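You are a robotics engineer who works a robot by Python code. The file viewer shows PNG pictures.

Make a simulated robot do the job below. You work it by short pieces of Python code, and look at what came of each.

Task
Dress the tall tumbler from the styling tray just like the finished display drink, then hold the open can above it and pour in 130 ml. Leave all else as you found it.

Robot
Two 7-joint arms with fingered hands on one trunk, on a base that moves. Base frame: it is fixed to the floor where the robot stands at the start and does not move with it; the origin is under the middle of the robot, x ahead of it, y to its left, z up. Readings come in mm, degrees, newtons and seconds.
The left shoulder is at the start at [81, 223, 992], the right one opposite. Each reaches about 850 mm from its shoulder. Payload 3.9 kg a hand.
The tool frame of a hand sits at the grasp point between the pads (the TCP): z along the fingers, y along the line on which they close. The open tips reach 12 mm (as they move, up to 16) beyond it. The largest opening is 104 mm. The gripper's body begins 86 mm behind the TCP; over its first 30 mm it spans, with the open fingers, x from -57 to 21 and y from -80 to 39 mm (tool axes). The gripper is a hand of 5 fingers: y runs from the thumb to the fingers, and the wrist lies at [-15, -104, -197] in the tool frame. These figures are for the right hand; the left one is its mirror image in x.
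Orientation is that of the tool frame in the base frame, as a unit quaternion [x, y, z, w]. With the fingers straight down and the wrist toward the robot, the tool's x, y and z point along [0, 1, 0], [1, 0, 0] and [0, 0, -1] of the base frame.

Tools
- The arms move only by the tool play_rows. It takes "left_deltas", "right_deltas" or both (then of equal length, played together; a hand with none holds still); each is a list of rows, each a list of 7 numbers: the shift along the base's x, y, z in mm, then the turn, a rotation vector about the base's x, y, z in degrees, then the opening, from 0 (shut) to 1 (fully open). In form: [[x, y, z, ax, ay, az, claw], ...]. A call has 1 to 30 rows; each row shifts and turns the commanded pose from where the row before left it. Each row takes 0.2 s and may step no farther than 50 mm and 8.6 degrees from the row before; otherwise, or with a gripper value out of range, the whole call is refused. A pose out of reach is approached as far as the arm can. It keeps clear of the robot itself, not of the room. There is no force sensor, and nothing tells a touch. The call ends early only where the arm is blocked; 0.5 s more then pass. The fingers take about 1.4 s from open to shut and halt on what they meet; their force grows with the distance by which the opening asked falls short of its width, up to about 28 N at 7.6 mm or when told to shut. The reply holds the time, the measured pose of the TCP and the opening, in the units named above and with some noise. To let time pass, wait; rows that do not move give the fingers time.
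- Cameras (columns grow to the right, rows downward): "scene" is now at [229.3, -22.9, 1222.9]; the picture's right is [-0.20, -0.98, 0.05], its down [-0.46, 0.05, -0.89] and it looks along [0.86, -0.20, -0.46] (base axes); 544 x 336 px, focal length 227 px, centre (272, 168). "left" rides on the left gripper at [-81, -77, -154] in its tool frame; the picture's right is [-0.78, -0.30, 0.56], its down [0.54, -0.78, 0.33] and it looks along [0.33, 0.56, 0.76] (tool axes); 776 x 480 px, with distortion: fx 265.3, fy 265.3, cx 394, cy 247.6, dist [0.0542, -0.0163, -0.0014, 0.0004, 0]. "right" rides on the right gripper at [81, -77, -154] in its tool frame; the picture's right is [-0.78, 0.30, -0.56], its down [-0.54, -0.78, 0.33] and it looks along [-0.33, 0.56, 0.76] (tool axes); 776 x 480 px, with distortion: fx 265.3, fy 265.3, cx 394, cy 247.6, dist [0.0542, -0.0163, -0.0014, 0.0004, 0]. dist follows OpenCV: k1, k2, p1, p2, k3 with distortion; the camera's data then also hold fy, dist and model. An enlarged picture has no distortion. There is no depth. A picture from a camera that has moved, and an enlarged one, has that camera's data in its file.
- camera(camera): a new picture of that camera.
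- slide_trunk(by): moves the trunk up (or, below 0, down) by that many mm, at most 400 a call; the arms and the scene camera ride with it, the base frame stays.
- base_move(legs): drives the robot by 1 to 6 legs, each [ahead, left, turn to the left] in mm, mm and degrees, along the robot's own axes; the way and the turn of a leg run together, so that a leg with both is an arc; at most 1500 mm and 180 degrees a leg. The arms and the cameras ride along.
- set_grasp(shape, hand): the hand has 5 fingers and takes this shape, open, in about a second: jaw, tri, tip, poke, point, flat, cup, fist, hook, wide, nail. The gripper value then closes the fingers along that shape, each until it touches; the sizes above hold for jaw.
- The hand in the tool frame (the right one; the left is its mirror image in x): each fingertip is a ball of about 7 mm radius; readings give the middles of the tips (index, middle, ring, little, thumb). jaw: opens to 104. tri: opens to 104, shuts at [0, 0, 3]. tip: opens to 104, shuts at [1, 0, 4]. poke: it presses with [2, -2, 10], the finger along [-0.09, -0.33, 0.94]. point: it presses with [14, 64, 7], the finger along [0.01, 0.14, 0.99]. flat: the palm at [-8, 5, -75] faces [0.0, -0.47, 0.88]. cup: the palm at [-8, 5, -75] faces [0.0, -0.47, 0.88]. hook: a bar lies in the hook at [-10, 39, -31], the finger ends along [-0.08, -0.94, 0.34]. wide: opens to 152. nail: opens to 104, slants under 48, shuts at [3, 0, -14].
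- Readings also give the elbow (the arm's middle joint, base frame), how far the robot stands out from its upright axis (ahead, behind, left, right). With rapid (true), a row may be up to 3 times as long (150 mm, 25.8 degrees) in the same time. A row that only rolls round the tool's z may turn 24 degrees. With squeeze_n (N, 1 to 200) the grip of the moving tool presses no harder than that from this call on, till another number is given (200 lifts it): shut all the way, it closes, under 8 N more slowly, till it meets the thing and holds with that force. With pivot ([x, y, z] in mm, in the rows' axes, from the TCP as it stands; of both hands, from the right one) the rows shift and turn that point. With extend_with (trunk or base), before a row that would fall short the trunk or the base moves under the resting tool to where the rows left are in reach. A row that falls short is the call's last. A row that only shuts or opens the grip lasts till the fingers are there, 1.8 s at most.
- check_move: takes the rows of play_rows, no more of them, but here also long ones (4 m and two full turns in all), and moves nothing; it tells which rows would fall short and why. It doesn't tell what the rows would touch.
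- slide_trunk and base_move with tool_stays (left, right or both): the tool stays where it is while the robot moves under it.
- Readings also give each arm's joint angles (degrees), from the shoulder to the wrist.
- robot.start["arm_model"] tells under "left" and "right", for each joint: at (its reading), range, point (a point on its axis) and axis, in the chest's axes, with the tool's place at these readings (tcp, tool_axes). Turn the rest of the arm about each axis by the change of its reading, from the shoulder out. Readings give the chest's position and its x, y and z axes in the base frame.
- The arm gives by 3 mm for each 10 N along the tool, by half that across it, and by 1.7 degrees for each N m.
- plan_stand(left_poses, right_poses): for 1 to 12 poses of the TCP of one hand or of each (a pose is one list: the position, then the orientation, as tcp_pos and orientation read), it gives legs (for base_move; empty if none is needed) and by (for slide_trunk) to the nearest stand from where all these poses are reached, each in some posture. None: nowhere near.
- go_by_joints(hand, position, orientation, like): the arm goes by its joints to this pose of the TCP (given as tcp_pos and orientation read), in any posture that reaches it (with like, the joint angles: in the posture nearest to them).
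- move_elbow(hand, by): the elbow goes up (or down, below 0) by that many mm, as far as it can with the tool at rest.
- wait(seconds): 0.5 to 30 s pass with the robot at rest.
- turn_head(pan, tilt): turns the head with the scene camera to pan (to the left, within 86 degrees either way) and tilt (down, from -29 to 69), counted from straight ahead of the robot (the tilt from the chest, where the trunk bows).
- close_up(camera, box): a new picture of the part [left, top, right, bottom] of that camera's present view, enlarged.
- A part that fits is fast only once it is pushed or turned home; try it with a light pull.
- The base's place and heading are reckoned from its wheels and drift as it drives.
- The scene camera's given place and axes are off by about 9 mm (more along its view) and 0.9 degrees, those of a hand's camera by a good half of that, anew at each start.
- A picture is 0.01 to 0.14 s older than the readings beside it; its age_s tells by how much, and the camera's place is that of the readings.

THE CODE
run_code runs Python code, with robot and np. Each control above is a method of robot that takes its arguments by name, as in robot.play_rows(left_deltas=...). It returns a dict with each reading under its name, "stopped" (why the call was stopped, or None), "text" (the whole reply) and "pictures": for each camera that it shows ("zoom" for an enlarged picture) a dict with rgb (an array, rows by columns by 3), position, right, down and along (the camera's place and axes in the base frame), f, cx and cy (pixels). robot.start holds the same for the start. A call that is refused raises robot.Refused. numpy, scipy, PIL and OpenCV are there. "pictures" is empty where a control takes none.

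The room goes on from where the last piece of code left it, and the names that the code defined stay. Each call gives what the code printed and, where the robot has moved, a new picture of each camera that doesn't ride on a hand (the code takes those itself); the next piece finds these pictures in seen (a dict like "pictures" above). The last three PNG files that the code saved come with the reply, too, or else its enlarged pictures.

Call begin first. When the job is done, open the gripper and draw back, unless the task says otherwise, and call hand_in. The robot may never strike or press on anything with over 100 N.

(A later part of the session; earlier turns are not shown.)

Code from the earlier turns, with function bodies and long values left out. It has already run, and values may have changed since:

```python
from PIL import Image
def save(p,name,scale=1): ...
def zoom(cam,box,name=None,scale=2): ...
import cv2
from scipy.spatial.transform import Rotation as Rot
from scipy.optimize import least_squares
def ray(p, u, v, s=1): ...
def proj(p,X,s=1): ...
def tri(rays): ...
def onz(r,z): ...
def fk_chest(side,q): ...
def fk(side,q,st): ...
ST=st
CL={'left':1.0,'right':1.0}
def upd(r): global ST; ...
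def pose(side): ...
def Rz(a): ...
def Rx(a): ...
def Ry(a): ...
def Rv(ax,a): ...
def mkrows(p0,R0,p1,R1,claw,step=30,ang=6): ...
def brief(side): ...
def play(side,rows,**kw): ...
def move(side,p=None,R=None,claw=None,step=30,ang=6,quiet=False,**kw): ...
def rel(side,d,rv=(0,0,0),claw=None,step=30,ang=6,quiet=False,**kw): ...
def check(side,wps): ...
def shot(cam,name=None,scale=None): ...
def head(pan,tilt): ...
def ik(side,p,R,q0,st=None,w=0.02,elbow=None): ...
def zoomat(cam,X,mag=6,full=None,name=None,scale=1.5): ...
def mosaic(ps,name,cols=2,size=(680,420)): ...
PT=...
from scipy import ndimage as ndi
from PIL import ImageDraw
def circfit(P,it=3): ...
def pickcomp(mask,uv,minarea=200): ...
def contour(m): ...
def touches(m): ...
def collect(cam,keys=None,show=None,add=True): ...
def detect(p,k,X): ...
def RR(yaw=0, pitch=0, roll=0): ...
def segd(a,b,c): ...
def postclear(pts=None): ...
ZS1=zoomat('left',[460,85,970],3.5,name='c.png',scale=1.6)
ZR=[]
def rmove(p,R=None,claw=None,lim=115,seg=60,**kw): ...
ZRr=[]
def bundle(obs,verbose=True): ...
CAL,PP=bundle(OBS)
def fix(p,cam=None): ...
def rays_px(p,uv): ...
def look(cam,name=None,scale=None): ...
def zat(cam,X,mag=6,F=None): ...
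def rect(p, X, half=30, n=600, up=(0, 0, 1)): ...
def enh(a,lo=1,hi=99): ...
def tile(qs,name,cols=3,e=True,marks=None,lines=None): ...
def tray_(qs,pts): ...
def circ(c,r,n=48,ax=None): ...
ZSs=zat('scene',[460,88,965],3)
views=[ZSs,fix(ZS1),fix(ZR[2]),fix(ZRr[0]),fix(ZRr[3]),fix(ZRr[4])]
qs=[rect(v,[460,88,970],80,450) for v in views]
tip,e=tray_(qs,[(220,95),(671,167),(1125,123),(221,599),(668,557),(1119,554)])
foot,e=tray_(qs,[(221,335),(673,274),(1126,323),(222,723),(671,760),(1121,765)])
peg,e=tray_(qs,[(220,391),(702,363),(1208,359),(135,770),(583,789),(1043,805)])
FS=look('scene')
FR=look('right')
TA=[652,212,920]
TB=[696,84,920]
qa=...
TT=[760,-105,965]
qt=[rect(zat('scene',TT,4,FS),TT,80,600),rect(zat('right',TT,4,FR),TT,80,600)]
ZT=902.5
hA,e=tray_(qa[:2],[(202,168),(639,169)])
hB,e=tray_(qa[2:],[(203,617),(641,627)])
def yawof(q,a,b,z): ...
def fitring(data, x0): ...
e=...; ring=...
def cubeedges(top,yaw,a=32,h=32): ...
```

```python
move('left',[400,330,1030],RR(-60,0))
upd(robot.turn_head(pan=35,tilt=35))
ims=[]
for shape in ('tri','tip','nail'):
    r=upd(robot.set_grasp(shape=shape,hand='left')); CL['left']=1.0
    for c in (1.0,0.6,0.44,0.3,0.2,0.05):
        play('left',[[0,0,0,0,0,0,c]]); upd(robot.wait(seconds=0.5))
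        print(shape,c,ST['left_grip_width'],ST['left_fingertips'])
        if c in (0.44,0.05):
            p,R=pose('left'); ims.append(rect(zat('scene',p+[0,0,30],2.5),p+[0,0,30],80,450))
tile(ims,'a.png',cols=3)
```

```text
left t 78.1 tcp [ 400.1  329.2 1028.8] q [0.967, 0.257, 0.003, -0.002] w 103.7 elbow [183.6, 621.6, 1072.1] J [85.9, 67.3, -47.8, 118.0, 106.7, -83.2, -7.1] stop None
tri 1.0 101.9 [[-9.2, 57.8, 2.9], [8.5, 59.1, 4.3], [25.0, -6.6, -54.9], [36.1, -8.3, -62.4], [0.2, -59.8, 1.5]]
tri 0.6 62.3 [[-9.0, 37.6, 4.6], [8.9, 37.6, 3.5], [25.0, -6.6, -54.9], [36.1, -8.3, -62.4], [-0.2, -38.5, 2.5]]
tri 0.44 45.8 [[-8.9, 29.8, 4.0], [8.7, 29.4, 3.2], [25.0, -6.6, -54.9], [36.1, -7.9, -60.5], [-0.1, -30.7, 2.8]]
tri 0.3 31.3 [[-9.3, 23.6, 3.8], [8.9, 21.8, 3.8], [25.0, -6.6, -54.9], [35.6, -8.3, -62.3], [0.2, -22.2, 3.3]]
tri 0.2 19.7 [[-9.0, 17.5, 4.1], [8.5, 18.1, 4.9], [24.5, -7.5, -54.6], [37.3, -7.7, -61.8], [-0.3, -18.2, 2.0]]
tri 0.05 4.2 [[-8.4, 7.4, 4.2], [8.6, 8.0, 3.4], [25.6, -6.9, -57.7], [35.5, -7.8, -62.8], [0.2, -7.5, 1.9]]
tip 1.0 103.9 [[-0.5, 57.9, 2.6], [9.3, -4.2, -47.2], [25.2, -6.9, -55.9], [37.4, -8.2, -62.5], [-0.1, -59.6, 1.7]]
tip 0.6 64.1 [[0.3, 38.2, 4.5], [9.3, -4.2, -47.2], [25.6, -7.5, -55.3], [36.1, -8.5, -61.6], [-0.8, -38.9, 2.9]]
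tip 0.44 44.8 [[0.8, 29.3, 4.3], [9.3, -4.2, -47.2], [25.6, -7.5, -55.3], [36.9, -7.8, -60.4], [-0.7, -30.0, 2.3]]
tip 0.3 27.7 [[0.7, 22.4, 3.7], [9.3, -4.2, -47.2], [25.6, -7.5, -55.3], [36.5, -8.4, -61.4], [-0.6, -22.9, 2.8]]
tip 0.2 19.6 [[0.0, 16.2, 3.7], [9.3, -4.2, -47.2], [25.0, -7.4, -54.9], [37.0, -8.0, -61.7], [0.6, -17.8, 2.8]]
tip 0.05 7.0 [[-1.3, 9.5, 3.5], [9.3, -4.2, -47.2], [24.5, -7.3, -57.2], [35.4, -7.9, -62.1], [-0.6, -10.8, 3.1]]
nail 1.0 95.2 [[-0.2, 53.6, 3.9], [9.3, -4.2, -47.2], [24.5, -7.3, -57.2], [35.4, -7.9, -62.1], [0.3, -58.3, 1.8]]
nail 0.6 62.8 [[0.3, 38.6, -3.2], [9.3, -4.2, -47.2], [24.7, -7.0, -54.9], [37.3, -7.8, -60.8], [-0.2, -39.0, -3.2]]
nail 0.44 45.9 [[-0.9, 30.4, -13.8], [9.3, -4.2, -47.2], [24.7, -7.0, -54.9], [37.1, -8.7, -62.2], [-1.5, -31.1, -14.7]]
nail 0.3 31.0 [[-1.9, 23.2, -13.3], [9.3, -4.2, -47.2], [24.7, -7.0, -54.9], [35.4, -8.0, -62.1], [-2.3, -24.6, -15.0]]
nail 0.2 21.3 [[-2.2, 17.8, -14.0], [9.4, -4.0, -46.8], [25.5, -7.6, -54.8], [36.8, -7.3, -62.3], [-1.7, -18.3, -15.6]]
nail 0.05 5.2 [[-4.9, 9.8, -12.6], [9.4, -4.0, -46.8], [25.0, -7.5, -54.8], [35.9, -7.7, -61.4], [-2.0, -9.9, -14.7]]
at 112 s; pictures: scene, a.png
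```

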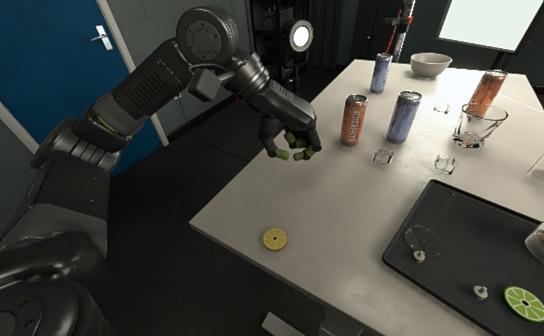

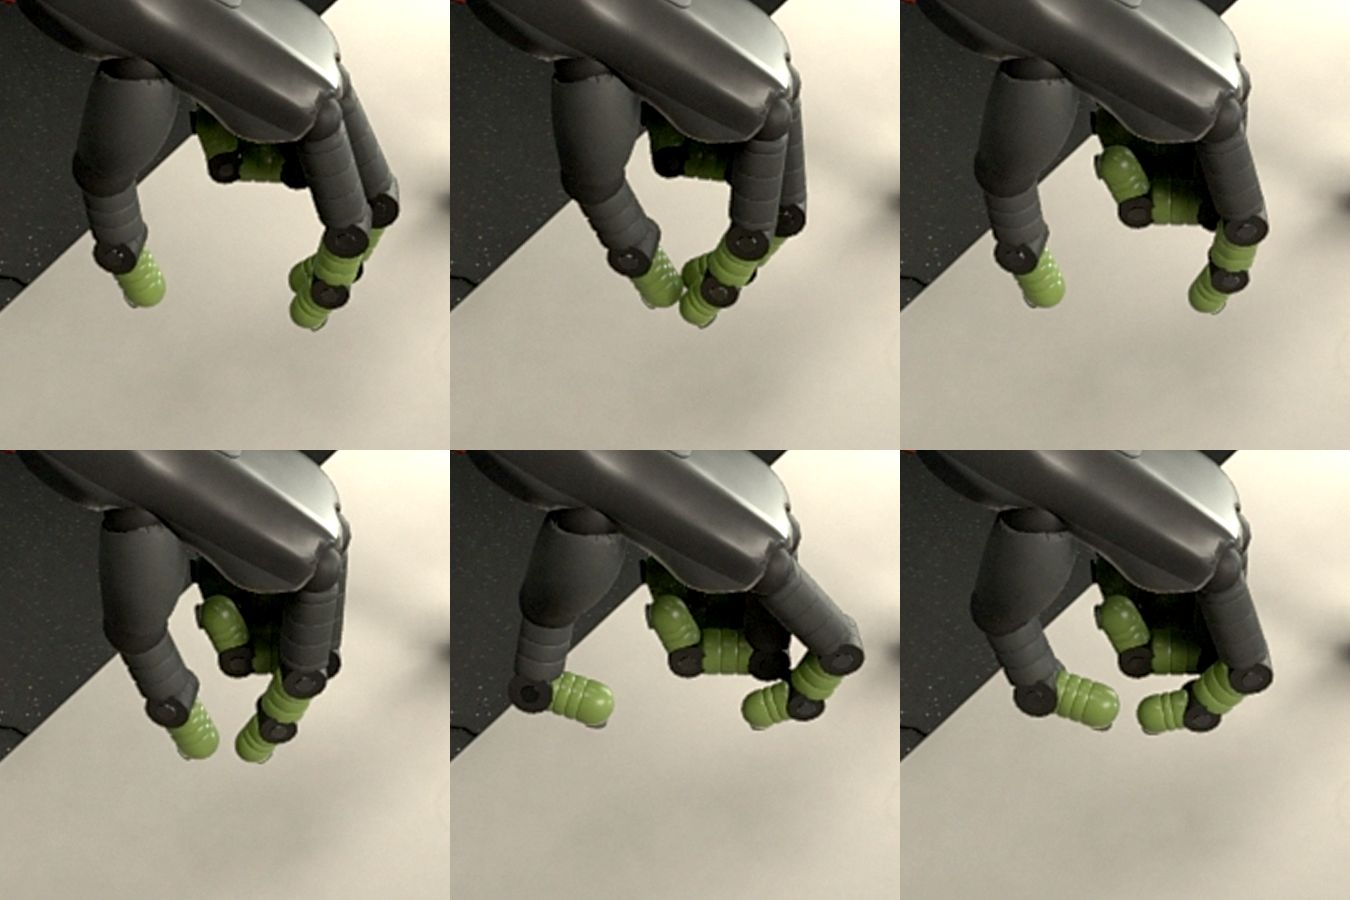

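```python
upd(robot.set_grasp(shape='tri',hand='left')); CL['left']=1.0
play('left',[[0,0,0,0,0,0,0.62]])
LE=PT['lemon']
YL=-75
move('left',[LE[0],LE[1],975],RR(YL))
move('left',[LE[0],LE[1],945],RR(YL),step=15)
upd(robot.wait(seconds=0.5))
def tipsw(side):
    p,R=pose(side); return p+np.array(ST[side+'_fingertips'])@R.T
def meas(cam,k,X=None,mag=None,F=None):
    X=PT[k] if X is None else np.array(X,float)
    F=F or look(cam); dist=np.linalg.norm(X-F['position'])
    z=zat(cam,X,mag or float(np.clip(dist/(55 if k in('lime','lemon') else 40),2,6)),F)
    D=detect(z,k,X)
    if D is not None: D['o']=z['position']; D['ray']=(z['position'],D['d'])
    return z,D
zs,Ds=meas('scene','lemon'); zl,Dl=meas('left','lemon')
for D in (Ds,Dl):
    if D: print(onz(D['ray'],LE[2]),D['r'],D['e'])
print(tipsw('left'))
tile([rect(zs,LE,40,600),rect(zl,LE,40,600)],'a.png',cols=2,lines=[circ(LE,23),circ(LE-[0,0,8],23),circ(LE,3.75,16)])
look('left','b.png',1.2);
```

```text
left t 115.6 tcp [316.7 313.3 974.9] q [0.991, 0.133, 0.001, 0.002] w 62.7 elbow [125.5, 640.8, 1069.4] J [75.0, 78.2, -46.0, 133.4, 114.4, -73.8, -18.8] stop None
left t 116.7 tcp [315.5 315.9 944.6] q [0.992, 0.128, -0.003, -0.002] w 62.7 elbow [116.9, 642.9, 1065.4] J [70.6, 79.7, -48.2, 134.6, 111.2, -70.1, -21.6] stop None
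[316.2 313.  910.3] 20.92520556127457 0.09121139771011555
[314.5 313.9 910.3] 20.793151251175008 0.066150118981736
[[ 316.6  275.7  940.2]
 [ 333.9  280.3  941. ]
 [ 338.2  329.3  999.4]
 [ 348.8  332.3 1005.9]
 [ 306.   355.3  942.1]]
at 117 s; pictures: scene, a.png, b.png
```

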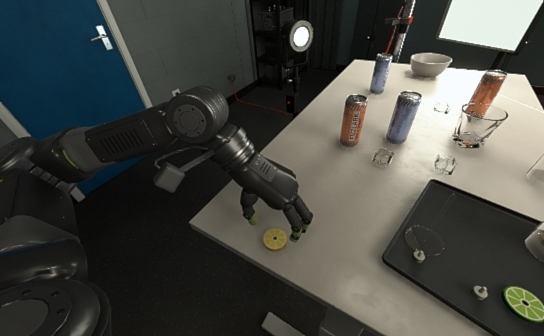

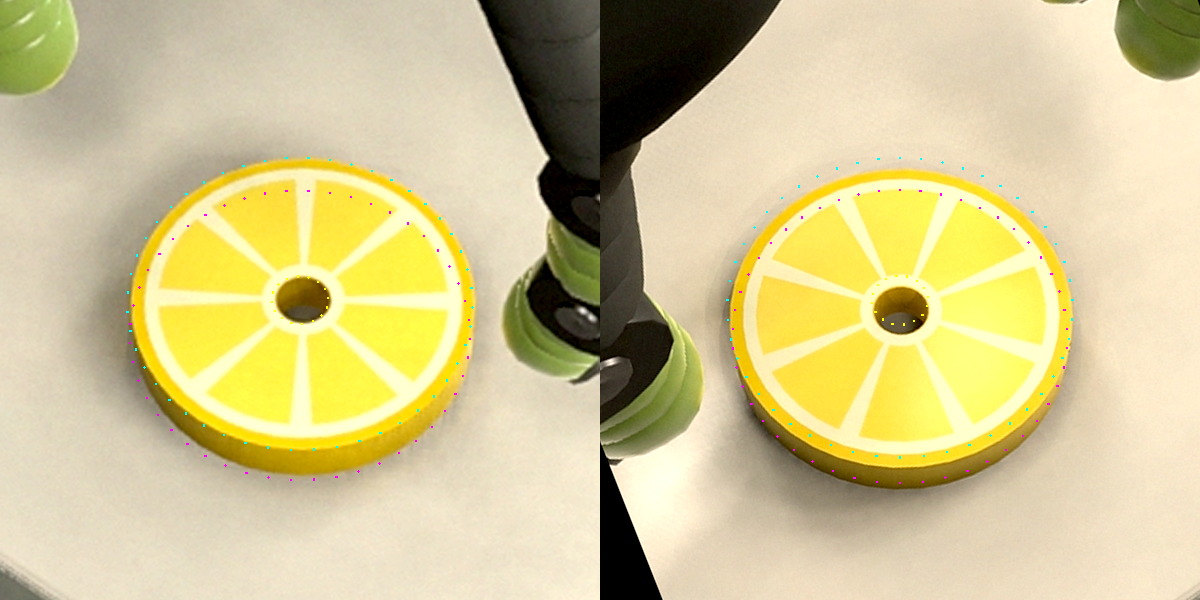

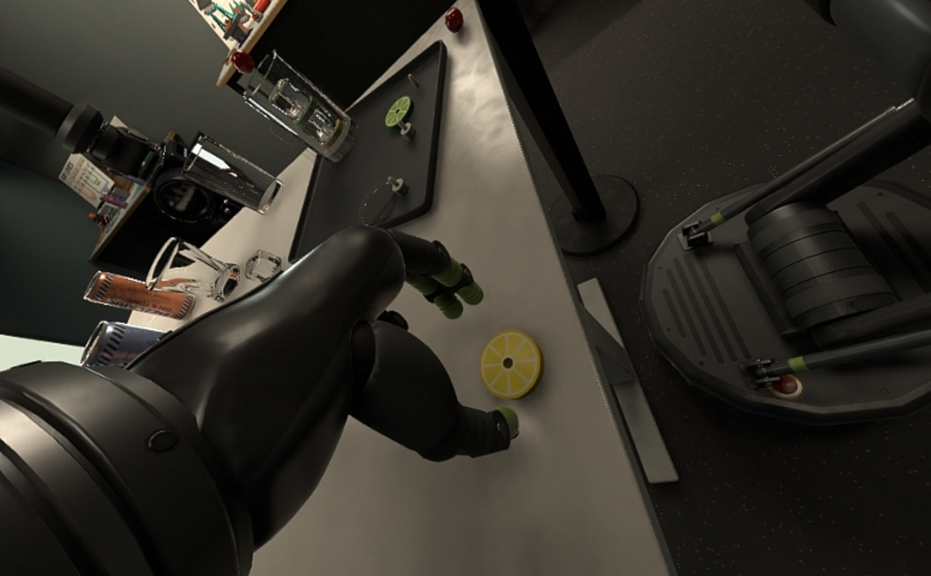

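```python
ZT=903.2
move('left',[314.4,314.4,925],RR(YL),step=10)
move('left',[314.4,314.4,918],RR(YL),step=5)
for i in range(4):
    rel('left',[0,0,-1.5],quiet=True); upd(robot.wait(seconds=0.5))
    p,R=pose('left'); print(p,ST['left_orientation'],tipsw('left')[[0,1,4],2],ST['left_fingertips'][0],ST['left_fingertips'][1],ST['left_fingertips'][4])
    if p[2]<913.3: break
zs=zat('scene',LE,4); zl=zat('left',LE,3)
tile([rect(zs,LE,55,600),rect(zl,LE,55,600)],'a.png',cols=2,marks=tipsw('left')[[0,1,4]])
```

```text
left t 118.1 tcp [312.  312.6 924. ] q [0.991, 0.133, 0.0, 0.004] w 62.7 elbow [109.3, 644.6, 1063.3] J [67.3, 81.2, -49.8, 136.2, 108.5, -65.8, -22.5] stop None
left t 119.0 tcp [316.7 314.1 920. ] q [0.992, 0.129, 0.001, -0.003] w 62.7 elbow [111.0, 643.4, 1063.4] J [66.8, 80.6, -50.2, 135.6, 107.5, -66.1, -23.4] stop None
[316.9 314.6 917. ] [0.992, 0.129, 0.001, -0.003] [912.4 913.3 914.4] [-9.2, 39.2, 4.4] [8.7, 39.1, 3.5] [0.7, -40.5, 2.8]
[316.5 314.3 916.2] [0.992, 0.129, 0.001, -0.003] [911.6 912.5 913.6] [-9.2, 39.2, 4.4] [8.7, 39.1, 3.5] [0.7, -40.5, 2.8]
[317.5 314.1 914.2] [0.992, 0.129, 0.001, -0.003] [909.6 910.5 911.6] [-9.2, 39.2, 4.4] [8.7, 39.1, 3.5] [0.7, -40.5, 2.8]
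[316.1 312.3 912. ] [0.992, 0.129, 0.001, -0.003] [907.4 908.3 909.4] [-9.2, 39.2, 4.4] [8.7, 39.1, 3.5] [0.7, -40.5, 2.8]
at 124 s; pictures: scene, a.png
```

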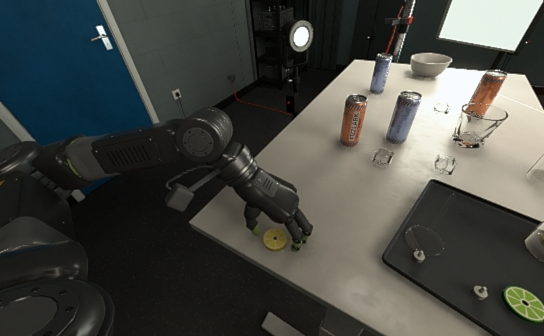

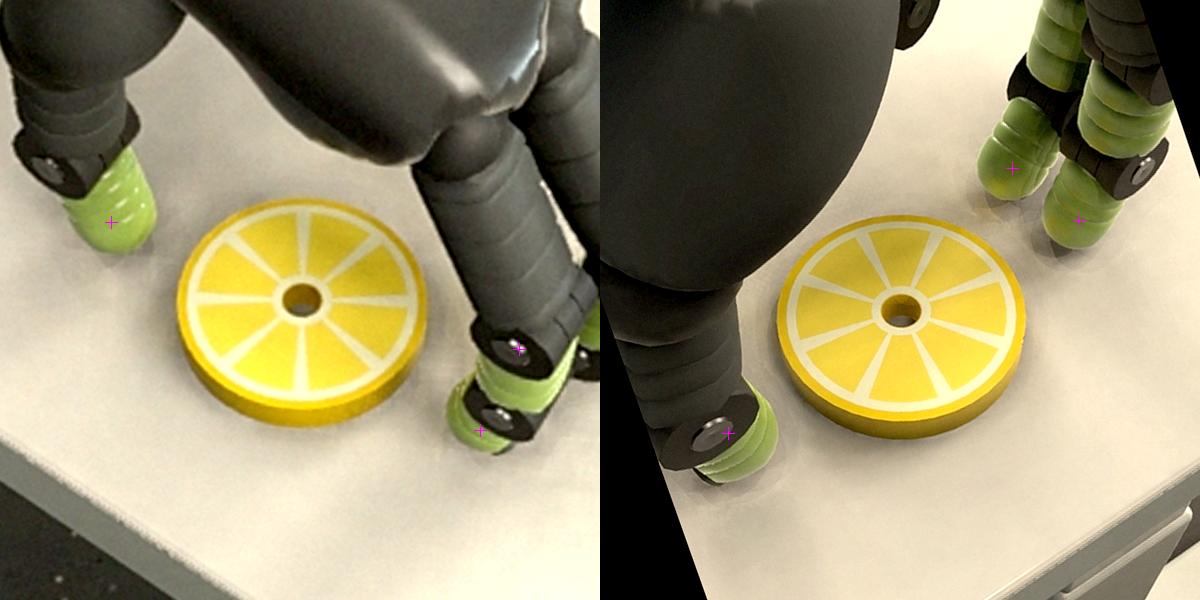

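```python
CAMT={'left':dict(position=np.array([-81,-77,-154.])),'right':dict(position=np.array([81,-77,-154.]))}
def camtool(side):
    # mean camera pose in the tool frame (calibrated)
    Ps=[];Rs=[]
    for i in range(3):
        upd(robot.wait(seconds=0.5)); F=look(side); p,R=pose(side)
        Ps.append(R.T@(F['position']-p)); Rs.append(R.T@np.array([F['right'],F['down'],F['along']]).T)
    print(np.array(Ps))
    return np.mean(Ps,0),Rot.from_matrix(Rs).mean().as_matrix()
CT={s:camtool(s) for s in('left','right')}
def totool(z):
    q=dict(z); t,Rc=CT[z['cam']]; q['position']=t; q['right'],q['down'],q['along']=Rc.T; return q
def fitdisc(z,D,r=20.93):
    # full pose of a circle of known radius from its contour
    d=rays_px(z,D['c']); o=z['position']
    X0=o+D['d']*np.linalg.norm(D['X']-o) if 'X' in D else None
    def f(x):
        n=Rot.from_rotvec([x[3],x[4],0]).apply([0,0,1]); t=((x[:3]-o)@n)/(d@n); P=o+d*t[:,None]
        return np.linalg.norm(P-x[:3],axis=1)-r
    s=least_squares(f,np.r_[X0,0,0],loss='soft_l1',f_scale=0.05)
    return s.x[:3],Rot.from_rotvec([s.x[3],s.x[4],0]).apply([0,0,1]),np.std(s.fun)
def inhand(side,k,X):
    z,D=meas(side,k,X); D['X']=np.array(X,float)
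    c,n,e=fitdisc(z,D)
    Rc=np.array([z['right'],z['down'],z['along']]).T; t,Rt=CT[side]
    ct=t+Rt@Rc.T@(c-z['position']); nt=Rt@Rc.T@n
    with np.printoptions(precision=2): print('world',c,'tilt',np.degrees(n[:2]),'tool',ct,np.degrees(nt[:2]),'e %.2f'%e)
    return ct,nt,z
inhand('left','lemon',LE)
for dz in (3,-1.5,-1.5,-1.5):
    rel('left',[0,0,dz],quiet=True); upd(robot.wait(seconds=0.5)); print(dz,ST['left_tcp_pos'],ST['left_fingertips'][0]); inhand('left','lemon',LE)
Image.new('RGB',(8,8)).save('a.png')
```

```text
[[ -78.   -77.3 -154.7]
 [ -78.   -77.3 -154.8]
 [ -78.   -77.3 -154.8]]
[[  78.2  -75.8 -152.1]
 [  78.2  -75.8 -152.1]
 [  78.2  -75.8 -152.1]]
world [314.53 313.73 908.79] tilt [ 1.13 -0.25] tool [-1.14 -1.86  3.26] [1.18 0.2 ] e 3.85
3 [316.6, 313.5, 917.2] [-9.2, 39.2, 4.4]
world [314.73 315.12 908.16] tilt [0.61 0.05] tool [-1.37 -1.67  6.55] [ 0.79 -0.12] e 0.08
-1.5 [316.8, 314.9, 914.4] [-9.2, 39.2, 4.4]
world [316.1  313.12 908.38] tilt [ 1.03 -0.3 ] tool [-1.73 -1.62  4.82] [1.08 0.28] e 3.82
-1.5 [315.8, 313.6, 913.1] [-9.2, 39.2, 4.4]
world [315.38 313.11 908.5 ] tilt [ 0.99 -0.19] tool [-1.07 -1.82  4.09] [1.09 0.19] e 3.81
-1.5 [316.0, 313.9, 911.9] [-9.2, 39.2, 4.4]
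world [316.38 313.36 907.68] tilt [ 0.95 -0.18] tool [-1.36 -1.73  2.59] [1.11 0.19] e 3.84
at 131 s; pictures: scene, a.png
```

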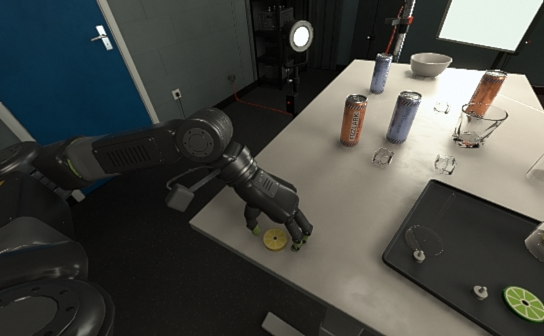

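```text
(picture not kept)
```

```python
p,R=pose('left')
rel('left',R@[-1.3,-2.0,-0.5]); inhand('left','lemon',LE)
play('left',[[0,0,0,0,0,0,0.0]],squeeze_n=6); upd(robot.wait(seconds=0.5)); brief('left'); print(ST['left_fingertips'])
inhand('left','lemon',LE)
rel('left',[0,0,20],step=5); print(ST['left_fingertips'])
p,R=pose('left')
ct,nt,zl=inhand('left','lemon',p+R@[0,0,3])
zs=zat('scene',p,4)
tile([rect(zs,p,55,600),rect(zl,p,55,600)],'a.png',cols=2)
```

```text
left t 131.4 tcp [314.3 315.5 913.4] q [0.992, 0.129, 0.001, -0.003] w 62.7 elbow [107.1, 644.3, 1065.3] J [65.5, 81.5, -50.7, 136.0, 106.9, -64.9, -24.2] stop None
world [316.   312.94 908.06] tilt [ 0.43 -0.01] tool [0.56 1.08 2.85] [ 0.57 -0.16] e 0.07
left t 133.4 tcp [314.2 315.1 913.4] q [0.992, 0.129, 0.001, -0.004] w 38.2 elbow [106.7, 650.9, 1060.4] J [65.6, 81.3, -50.6, 136.0, 106.9, -65.0, -24.1] stop None
[[-9.3, 25.5, 3.8], [8.8, 26.6, 3.8], [24.4, -6.6, -62.2], [35.8, -8.3, -67.3], [0.1, -28.1, 2.8]]
world [340.64 306.11 877.93] tilt [8.28 3.54] tool [22.09 13.89 33.12] [ 9.08 -1.62] e 5.93
left t 134.7 tcp [314.4 316.2 931.8] q [0.992, 0.129, 0.002, -0.004] w 30.7 elbow [113.5, 640.9, 1067.0] J [68.0, 80.7, -48.4, 135.5, 109.5, -68.0, -22.7] stop None
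[[-9.5, 21.6, 4.1], [8.8, 23.0, 4.3], [25.0, -5.7, -63.0], [36.5, -7.3, -69.3], [-0.1, -25.4, 2.9]]
world [342.84 307.49 888.56] tilt [ 19.77 -47.02] tool [25.64 14.41 42.5 ] [ 7.04 50.63] e 5.77
at 135 s; pictures: scene, a.png
```

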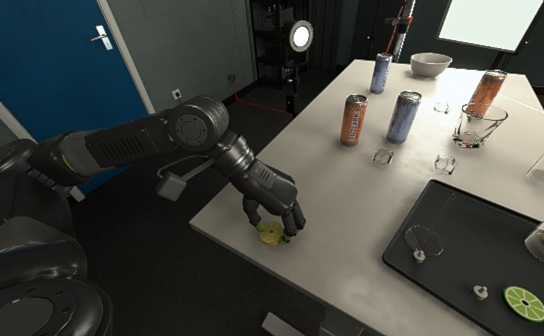

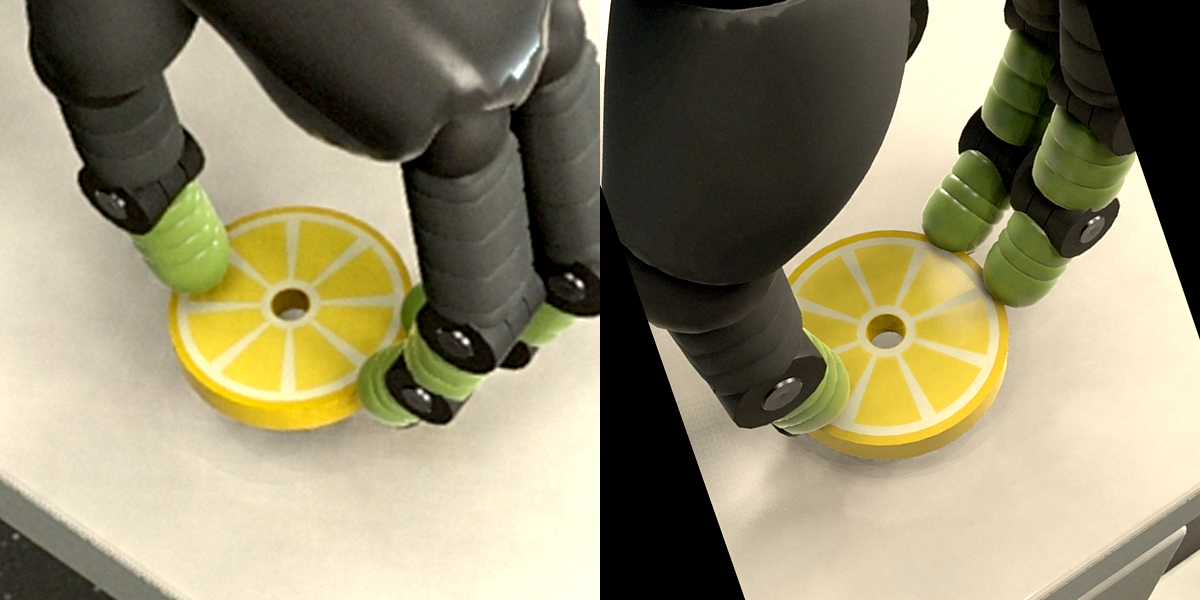

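```python
rel('left',[0,0,-15],step=8)
p,R=pose('left')
zs=zat('scene',p,4); zl=zat('left',p,3)
a=[rect(zs,p,55,450),rect(zl,p,55,450)]
play('left',[[0,0,0,0,0,0,0.4],[0,0,0,0,0,0,0.5],[0,0,0,0,0,0,0.62]]); upd(robot.wait(seconds=0.5)); brief('left')
zs=zat('scene',p,4); zl=zat('left',p,3)
a+=[rect(zs,p,55,450),rect(zl,p,55,450)]
tile(a,'a.png',cols=2)
```

```text
left t 135.6 tcp [314.1 315.  917.9] q [0.992, 0.129, 0.002, -0.004] w 19.5 elbow [107.5, 646.1, 1061.1] J [66.0, 81.1, -49.6, 135.9, 107.7, -65.9, -23.7] stop None
left t 138.2 tcp [314.6 317.1 917.9] q [0.992, 0.129, 0.001, -0.005] w 64.1 elbow [107.5, 646.1, 1061.1] J [66.0, 81.1, -49.7, 135.9, 107.5, -66.1, -23.6] stop None
at 138 s; pictures: scene, a.png
```

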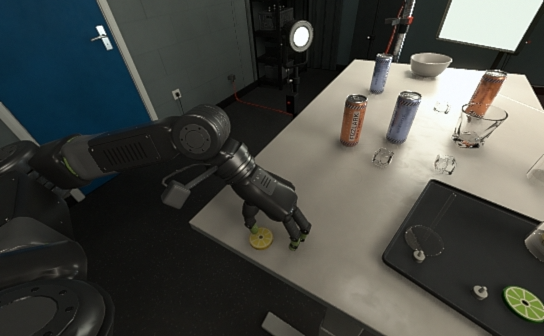

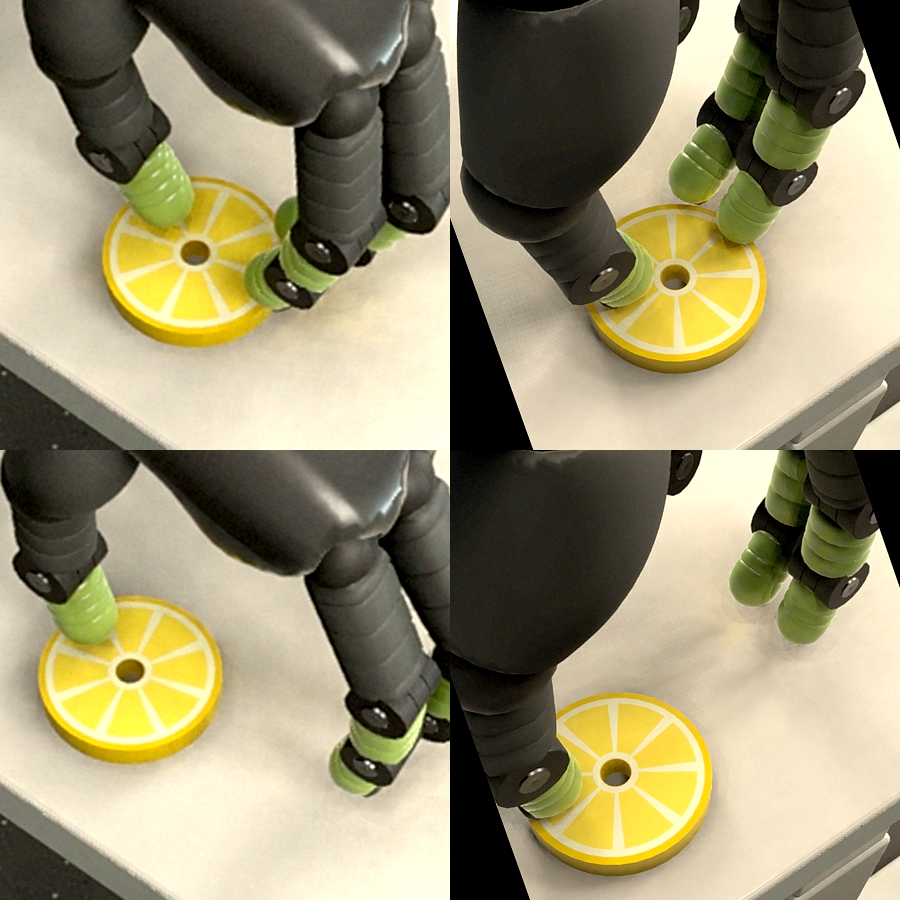

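```python
rel('left',[0,0,18],step=8)
CTS={'left':[],'right':[]}
def addct(side):
    F=look(side); p,R=pose(side)
    CTS[side].append((R.T@(F['position']-p),R.T@np.array([F['right'],F['down'],F['along']]).T))
def nominal(side):
    sx=-1 if side=='left' else 1
    Rc=np.array([[-0.78,0.30*sx,-0.56*sx],[-0.54*sx,-0.78,0.33],[-0.33*sx,0.56,0.76]]).T
    U,_,Vt=np.linalg.svd(Rc); Rc=U@Vt; t,r=CAL[side]
    return np.array([81*sx,-77,-154.])+Rc@t, Rc@Rot.from_rotvec(np.radians(r)).as_matrix()
for s in('left','right'):
    n=nominal(s); print(s,n[0],np.degrees(Rot.from_matrix(n[1]@CT[s][1].T).as_rotvec()))
    CT[s]=(n[0],Rot.from_matrix([n[1],CT[s][1]]).mean().as_matrix())
_detect0=detect
def detect(p,k,X):
    if k not in('lime','lemon'): return _detect0(p,k,X)
    im=cv2.GaussianBlur(p['rgb'].astype(np.float32),(0,0),0.8); r,g,b=im[...,0],im[...,1],im[...,2]
    uv=proj(p,X); o=np.array(p['position'])
    sat=(np.maximum(r,g)-b)/(np.maximum(r,g)+1)
    if k=='lime': m=(sat>0.42)&(g>r*1.05)&(g>15)
    else: m=(sat>0.5)&(r>=g*1.03)&(g>0.55*r)&(g>20)
    roi=np.zeros(m.shape,np.uint8); cv2.fillConvexPoly(roi,proj(p,circ(X,29)).astype(np.int32),1)
    m&=roi>0
    m=ndi.binary_fill_holes(ndi.binary_closing(m,iterations=7))
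    m=pickcomp(m,uv,1500)
    if m is None: return None
    inner=ndi.binary_erosion(m,iterations=2)
    ss=sat[inner]; th=(np.percentile(ss,6)+np.percentile(ss,65))/2
    pm=inner&(sat<th)&(g>0.6*np.median(g[inner])); lab,n=ndi.label(pm); cnt=np.bincount(lab.ravel()); cnt[0]=0
    pm=np.isin(lab,np.where(cnt>0.25*cnt.max())[0])
    cs,_=cv2.findContours(pm.astype(np.uint8),cv2.RETR_EXTERNAL,cv2.CHAIN_APPROX_NONE); c=np.concatenate(cs)[:,0,:]
    hull=cv2.convexHull(c); c=np.array([q for q in c if cv2.pointPolygonTest(hull,(float(q[0]),float(q[1])),True)<1.5],float)
    d=rays_px(p,c); P=o+d*((X[2]-o[2])/d[:,2])[:,None]
    cc,rr,e=circfit(P[:,:2],5); n=np.r_[cc,X[2]]-o
    return dict(d=n/np.linalg.norm(n),r=rr,e=e,c=c)
X=np.array([305,338,908.3])
z,D=meas('left','lemon',X); X=onz(D['ray'],908.3); print(X,D['r'],D['e'])
ct,nt,zl=inhand('left','lemon',X)
z2,D2=meas('scene','lemon',X+[0,0,2]); print(onz(D2['ray'],910.3),D2['r'],D2['e'])
save(zl,'a.png')
```

```text
left t 139.3 tcp [314.1 316.6 934.2] q [0.992, 0.128, 0.001, -0.002] w 64.6 elbow [113.1, 644.3, 1063.9] J [68.2, 80.3, -47.8, 135.3, 109.8, -68.6, -22.3] stop None
left [ -78.2  -75.5 -153.3] [-0.   0.   0.2]
right [  78.9  -75.5 -152.6] [ 0.  -0.1 -0.2]
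[301.9 338.6 908.3] 20.847273529588826 0.06207421675227981
world [302.21 338.44 907.57] tilt [0.15 0.14] tool [ -6.68 -23.87  26.94] [ 0.3  -0.46] e 0.06
[303.2 337.  910.3] 20.948778369082408 0.09080812831246797
at 139 s; pictures: scene, a.png
```

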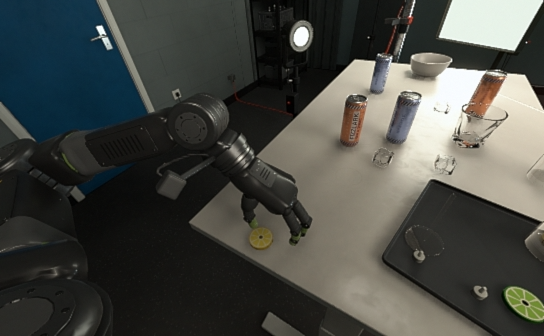

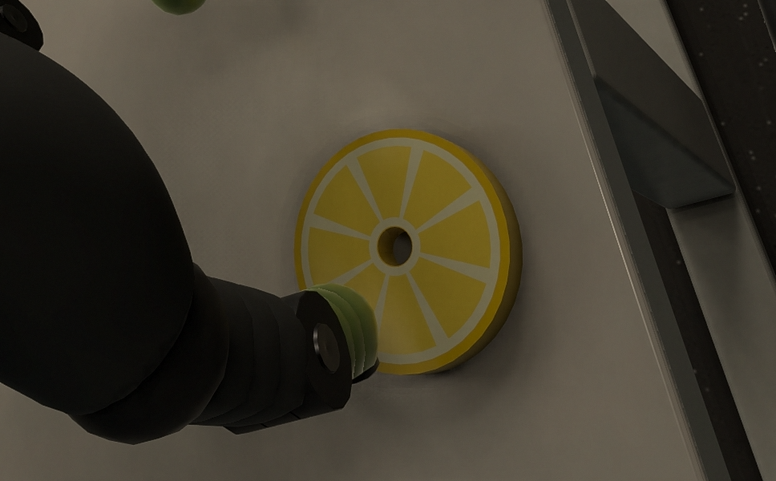

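```python
LE=np.array([302.2,338.4,908.0])
p,R=pose('left')
rel('left',R@[ct[0],ct[1]-0.7,0],claw=0.54,step=10)
ct,nt,zl=inhand('left','lemon',LE)
rel('left',R@[ct[0],ct[1]-0.7,0]+[0,0,-(ct[2]-9)],step=6)
ct,nt,zl=inhand('left','lemon',LE)
rel('left',R@[ct[0],ct[1]-0.7,0]+[0,0,-(ct[2]-5)],step=3)
ct,nt,zl=inhand('left','lemon',LE)
for i in range(3):
    rel('left',[0,0,-1.3],quiet=True); upd(robot.wait(seconds=0.5)); print(ST['left_tcp_pos'],[ST['left_fingertips'][j] for j in (0,1,4)]); ct,nt,zl=inhand('left','lemon',LE)
save(zl,'a.png')
```

```text
left t 141.1 tcp [303.2 338.2 935.1] q [0.992, 0.128, 0.001, -0.002] w 55.9 elbow [74.8, 650.4, 1081.8] J [66.2, 87.4, -47.4, 135.7, 114.5, -66.4, -29.1] stop None
world [302.79 338.66 907.42] tilt [0.02 0.18] tool [-1.15  1.02 26.52] [ 0.29 -0.44] e 0.06
left t 142.0 tcp [301.3 336.8 918.2] q [0.992, 0.128, 0.001, -0.002] w 55.9 elbow [74.1, 651.7, 1083.7] J [63.9, 88.1, -49.1, 136.6, 112.4, -63.5, -30.3] stop None
world [302.17 338.3  907.49] tilt [0.16 0.05] tool [0.57 0.53 9.84] [ 0.3  -0.42] e 0.06
left t 142.8 tcp [303.  337.  912.8] q [0.992, 0.128, 0.001, -0.002] w 55.9 elbow [76.9, 650.5, 1082.2] J [63.2, 88.1, -49.7, 136.5, 111.6, -62.8, -30.7] stop None
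world [303.57 337.4  907.81] tilt [0.12 0.16] tool [-0.5   0.24  4.54] [ 0.31 -0.41] e 0.06
[301.1, 336.7, 911.5] [[-8.7, 35.7, 4.5], [10.0, 35.0, 4.0], [-0.3, -35.8, 2.9]]
world [303.15 338.95 907.62] tilt [0.08 0.12] tool [-0.53  0.42  3.85] [ 0.31 -0.33] e 0.06
[301.1, 336.6, 911.3] [[-8.3, 35.2, 4.0], [9.7, 34.7, 3.8], [-0.3, -35.8, 2.9]]
world [302.08 338.02 908.32] tilt [0.03 0.21] tool [-0.52  0.33  3.61] [ 0.29 -0.17] e 0.06
[303.3, 337.2, 911.8] [[-9.5, 35.4, 3.9], [7.7, 35.3, 3.8], [-0.3, -35.8, 2.9]]
world [302.51 337.83 908.25] tilt [0.07 0.07] tool [-1.06 -0.32  3.51] [ 0.5  -0.07] e 0.06
at 146 s; pictures: scene, a.png
```

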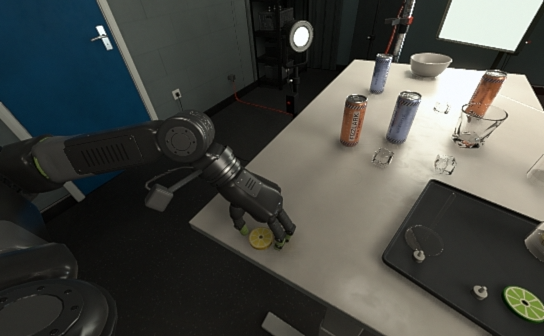

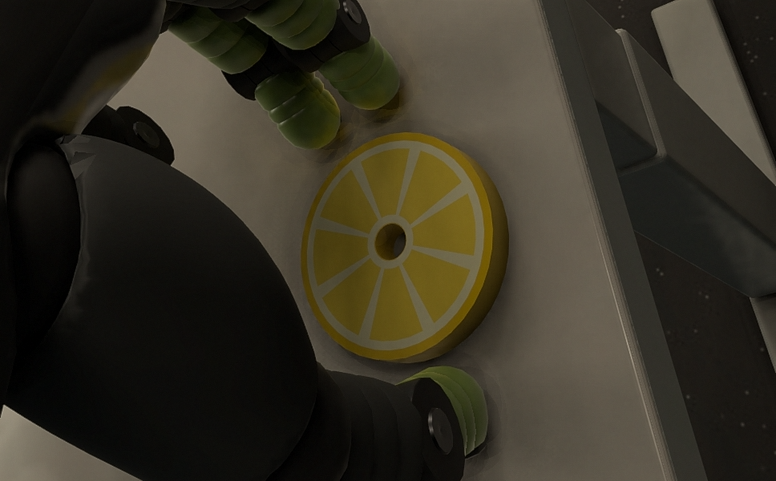

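```python
p,R=pose('left')
# rotate so that the thumb (-y tool) goes down (+z tool): rotation about tool x by -1.2 deg
rv=R@np.array([-1.2,0,0])
print('thumb dz',(Rot.from_rotvec(np.radians(rv)).apply(R@[0,-35,0])-R@[0,-35,0]))
rel('left',[0,0,1.2],rv); ct,nt,zl=inhand('left','lemon',LE); print(ST['left_fingertips'])
play('left',[[0,0,0,0,0,0,0.0]],squeeze_n=3); brief('left'); print(ST['left_fingertips'])
ct,nt,zl=inhand('left','lemon',LE)
upd(robot.wait(seconds=1)); print(ST['left_grip_width'],ST['left_fingertips']); ct,nt,zl=inhand('left','lemon',LE)
zs=zat('scene',LE,4)
tile([rect(zs,LE,45,600),rect(zl,LE,45,600)],'a.png',cols=2)
```

```text
thumb dz [ 0.  -0.  -0.7]
left t 146.6 tcp [301.7 338.1 912. ] q [0.991, 0.131, 0.001, 0.005] w 55.9 elbow [71.4, 654.6, 1084.2] J [62.6, 89.0, -49.9, 136.3, 112.5, -61.4, -32.0] stop None
world [302.31 338.29 908.38] tilt [0.06 0.1 ] tool [-0.58  0.27  3.72] [0.23 0.43] e 0.06
[[-9.5, 35.4, 3.9], [7.5, 36.0, 3.6], [25.5, -7.4, -54.5], [36.0, -8.7, -61.3], [-0.3, -35.8, 2.9]]
left t 148.2 tcp [301.2 338.3 912.1] q [0.991, 0.131, 0.001, 0.006] w 38.6 elbow [69.7, 652.2, 1086.8] J [62.5, 89.2, -50.0, 136.4, 112.7, -61.1, -32.2] stop None
[[-8.7, 20.7, 3.4], [7.7, 21.0, 3.8], [24.7, -7.0, -56.9], [35.8, -7.8, -62.4], [0.6, -34.4, 2.1]]
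world [301.01 342.96 907.94] tilt [0.27 0.62] tool [-0.52 -5.24  3.45] [0.43 0.24] e 0.08
37.3 [[-8.2, 21.5, 3.4], [9.0, 21.0, 4.4], [25.4, -7.2, -60.1], [35.9, -7.3, -65.8], [-0.9, -34.6, 2.8]]
world [301.32 343.02 907.55] tilt [0.2  0.07] tool [-0.32 -5.13  3.79] [0.24 0.69] e 0.09
at 149 s; pictures: scene, a.png
```

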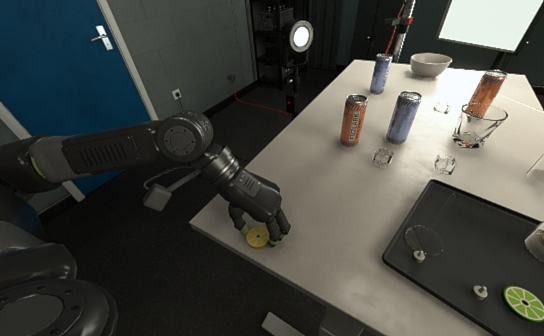

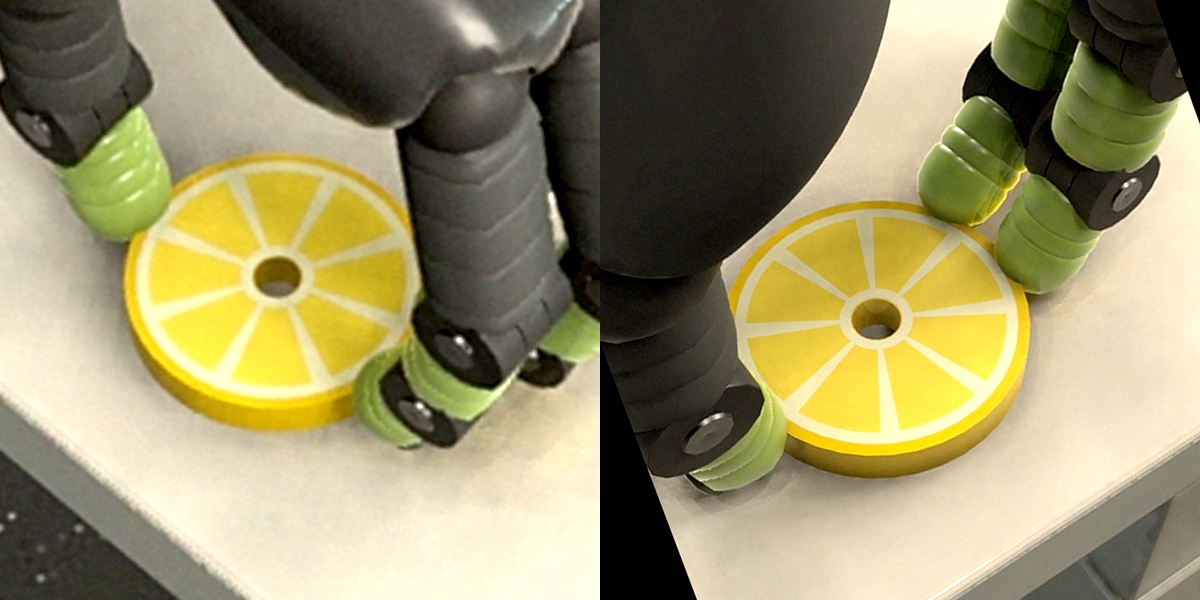

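```python
rel('left',[0,0,9],step=4.5)
for i in range(3):
    p,R=pose('left'); print(ST['t'],ST['left_grip_width'],[ST['left_fingertips'][j] for j in (0,1,4)])
    ct,nt,zl=inhand('left','lemon',p+R@ct)
    if i<2: upd(robot.wait(seconds=1))
zs=zat('scene',p,4)
tile([rect(zs,p,45,600),rect(zl,p,45,600)],'a.png',cols=2)
```

```text
left t 150.2 tcp [300.8 337.3 918.3] q [0.991, 0.131, 0.002, 0.008] w 30.5 elbow [69.9, 654.2, 1081.4] J [63.2, 89.3, -49.1, 136.4, 113.8, -61.8, -31.9] stop None
150.2 30.5 [[-8.8, 16.7, 2.2], [9.0, 17.3, 3.6], [-1.2, -26.3, 1.5]]
world [301.86 343.15 907.68] tilt [0.35 0.05] tool [ 0.86 -4.44 10.9 ] [0.5  0.95] e 0.09
151.8 0.2 [[-8.5, 3.7, 4.0], [9.5, 2.3, 3.6], [-0.4, -6.7, 3.2]]
world [302.99 335.57 911.56] tilt [-1.34 -1.44] tool [-0.07  3.12  6.9 ] [-1.57  1.96] e 0.24
152.8 0.2 [[-7.7, 3.2, 3.9], [9.5, 2.3, 3.6], [0.1, -6.3, 3.4]]
world [304.71 334.04 906.98] tilt [ 1.52 -0.02] tool [ 1.22  5.11 11.42] [1.57 1.34] e 0.24
at 154 s; pictures: scene, a.png
```

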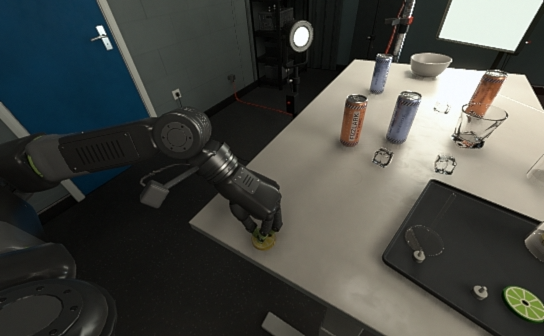

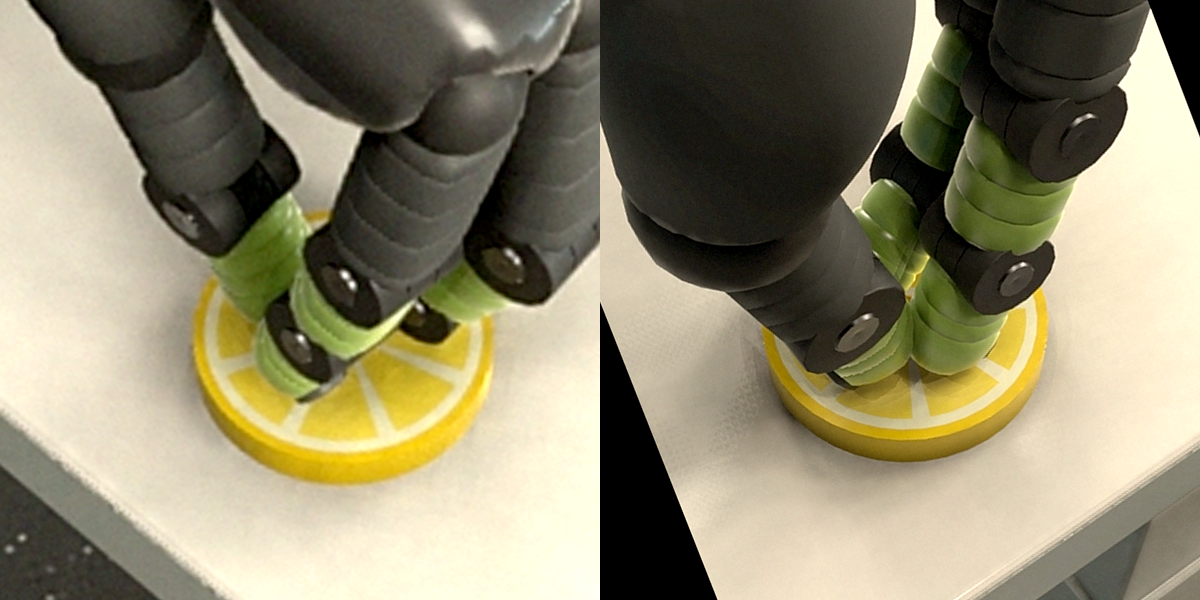

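```python
rel('left',[0,0,45],step=10)
upd(robot.set_grasp(shape='nail',hand='left')); CL['left']=1.0
ims=[]
for c in (0.58,0.54,0.50,0.46,0.42):
    play('left',[[0,0,0,0,0,0,c]],squeeze_n=5); upd(robot.wait(seconds=0.5))
    print(c,ST['left_grip_width'],[ST['left_fingertips'][j] for j in (0,4)])
    if c in (0.54,0.46):
        p,R=pose('left'); X=p+R@[0,0,-14]
        ims.append(rect(zat('scene',X,5),X,55,650)); ims.append(rect(zat('left',X,2.5),X,55,650))
tile(ims,'a.png',cols=2)
ct,nt,zl=inhand('left','lemon',[304,334,908])
```

```text
left t 157.4 tcp [301.4 337.4 964. ] q [0.991, 0.131, 0.002, 0.007] w 0.2 elbow [80.1, 651.3, 1084.7] J [68.5, 87.1, -43.3, 134.6, 118.9, -69.8, -27.7] stop None
0.58 60.4 [[0.6, 36.6, -4.4], [0.8, -38.0, -5.9]]
0.54 56.0 [[0.0, 34.8, -8.0], [0.3, -35.8, -9.1]]
0.5 53.1 [[-0.4, 29.8, -10.4], [-0.1, -29.7, -10.7]]
0.46 51.2 [[-1.2, 28.0, -12.2], [-0.7, -28.6, -11.9]]
0.42 44.3 [[-0.7, 29.0, -14.6], [-1.2, -30.2, -14.7]]
world [303.88 332.77 908.42] tilt [0.05 0.07] tool [ 0.36  4.85 56.  ] [0.29 0.85] e 0.06
at 167 s; pictures: scene, a.png
```

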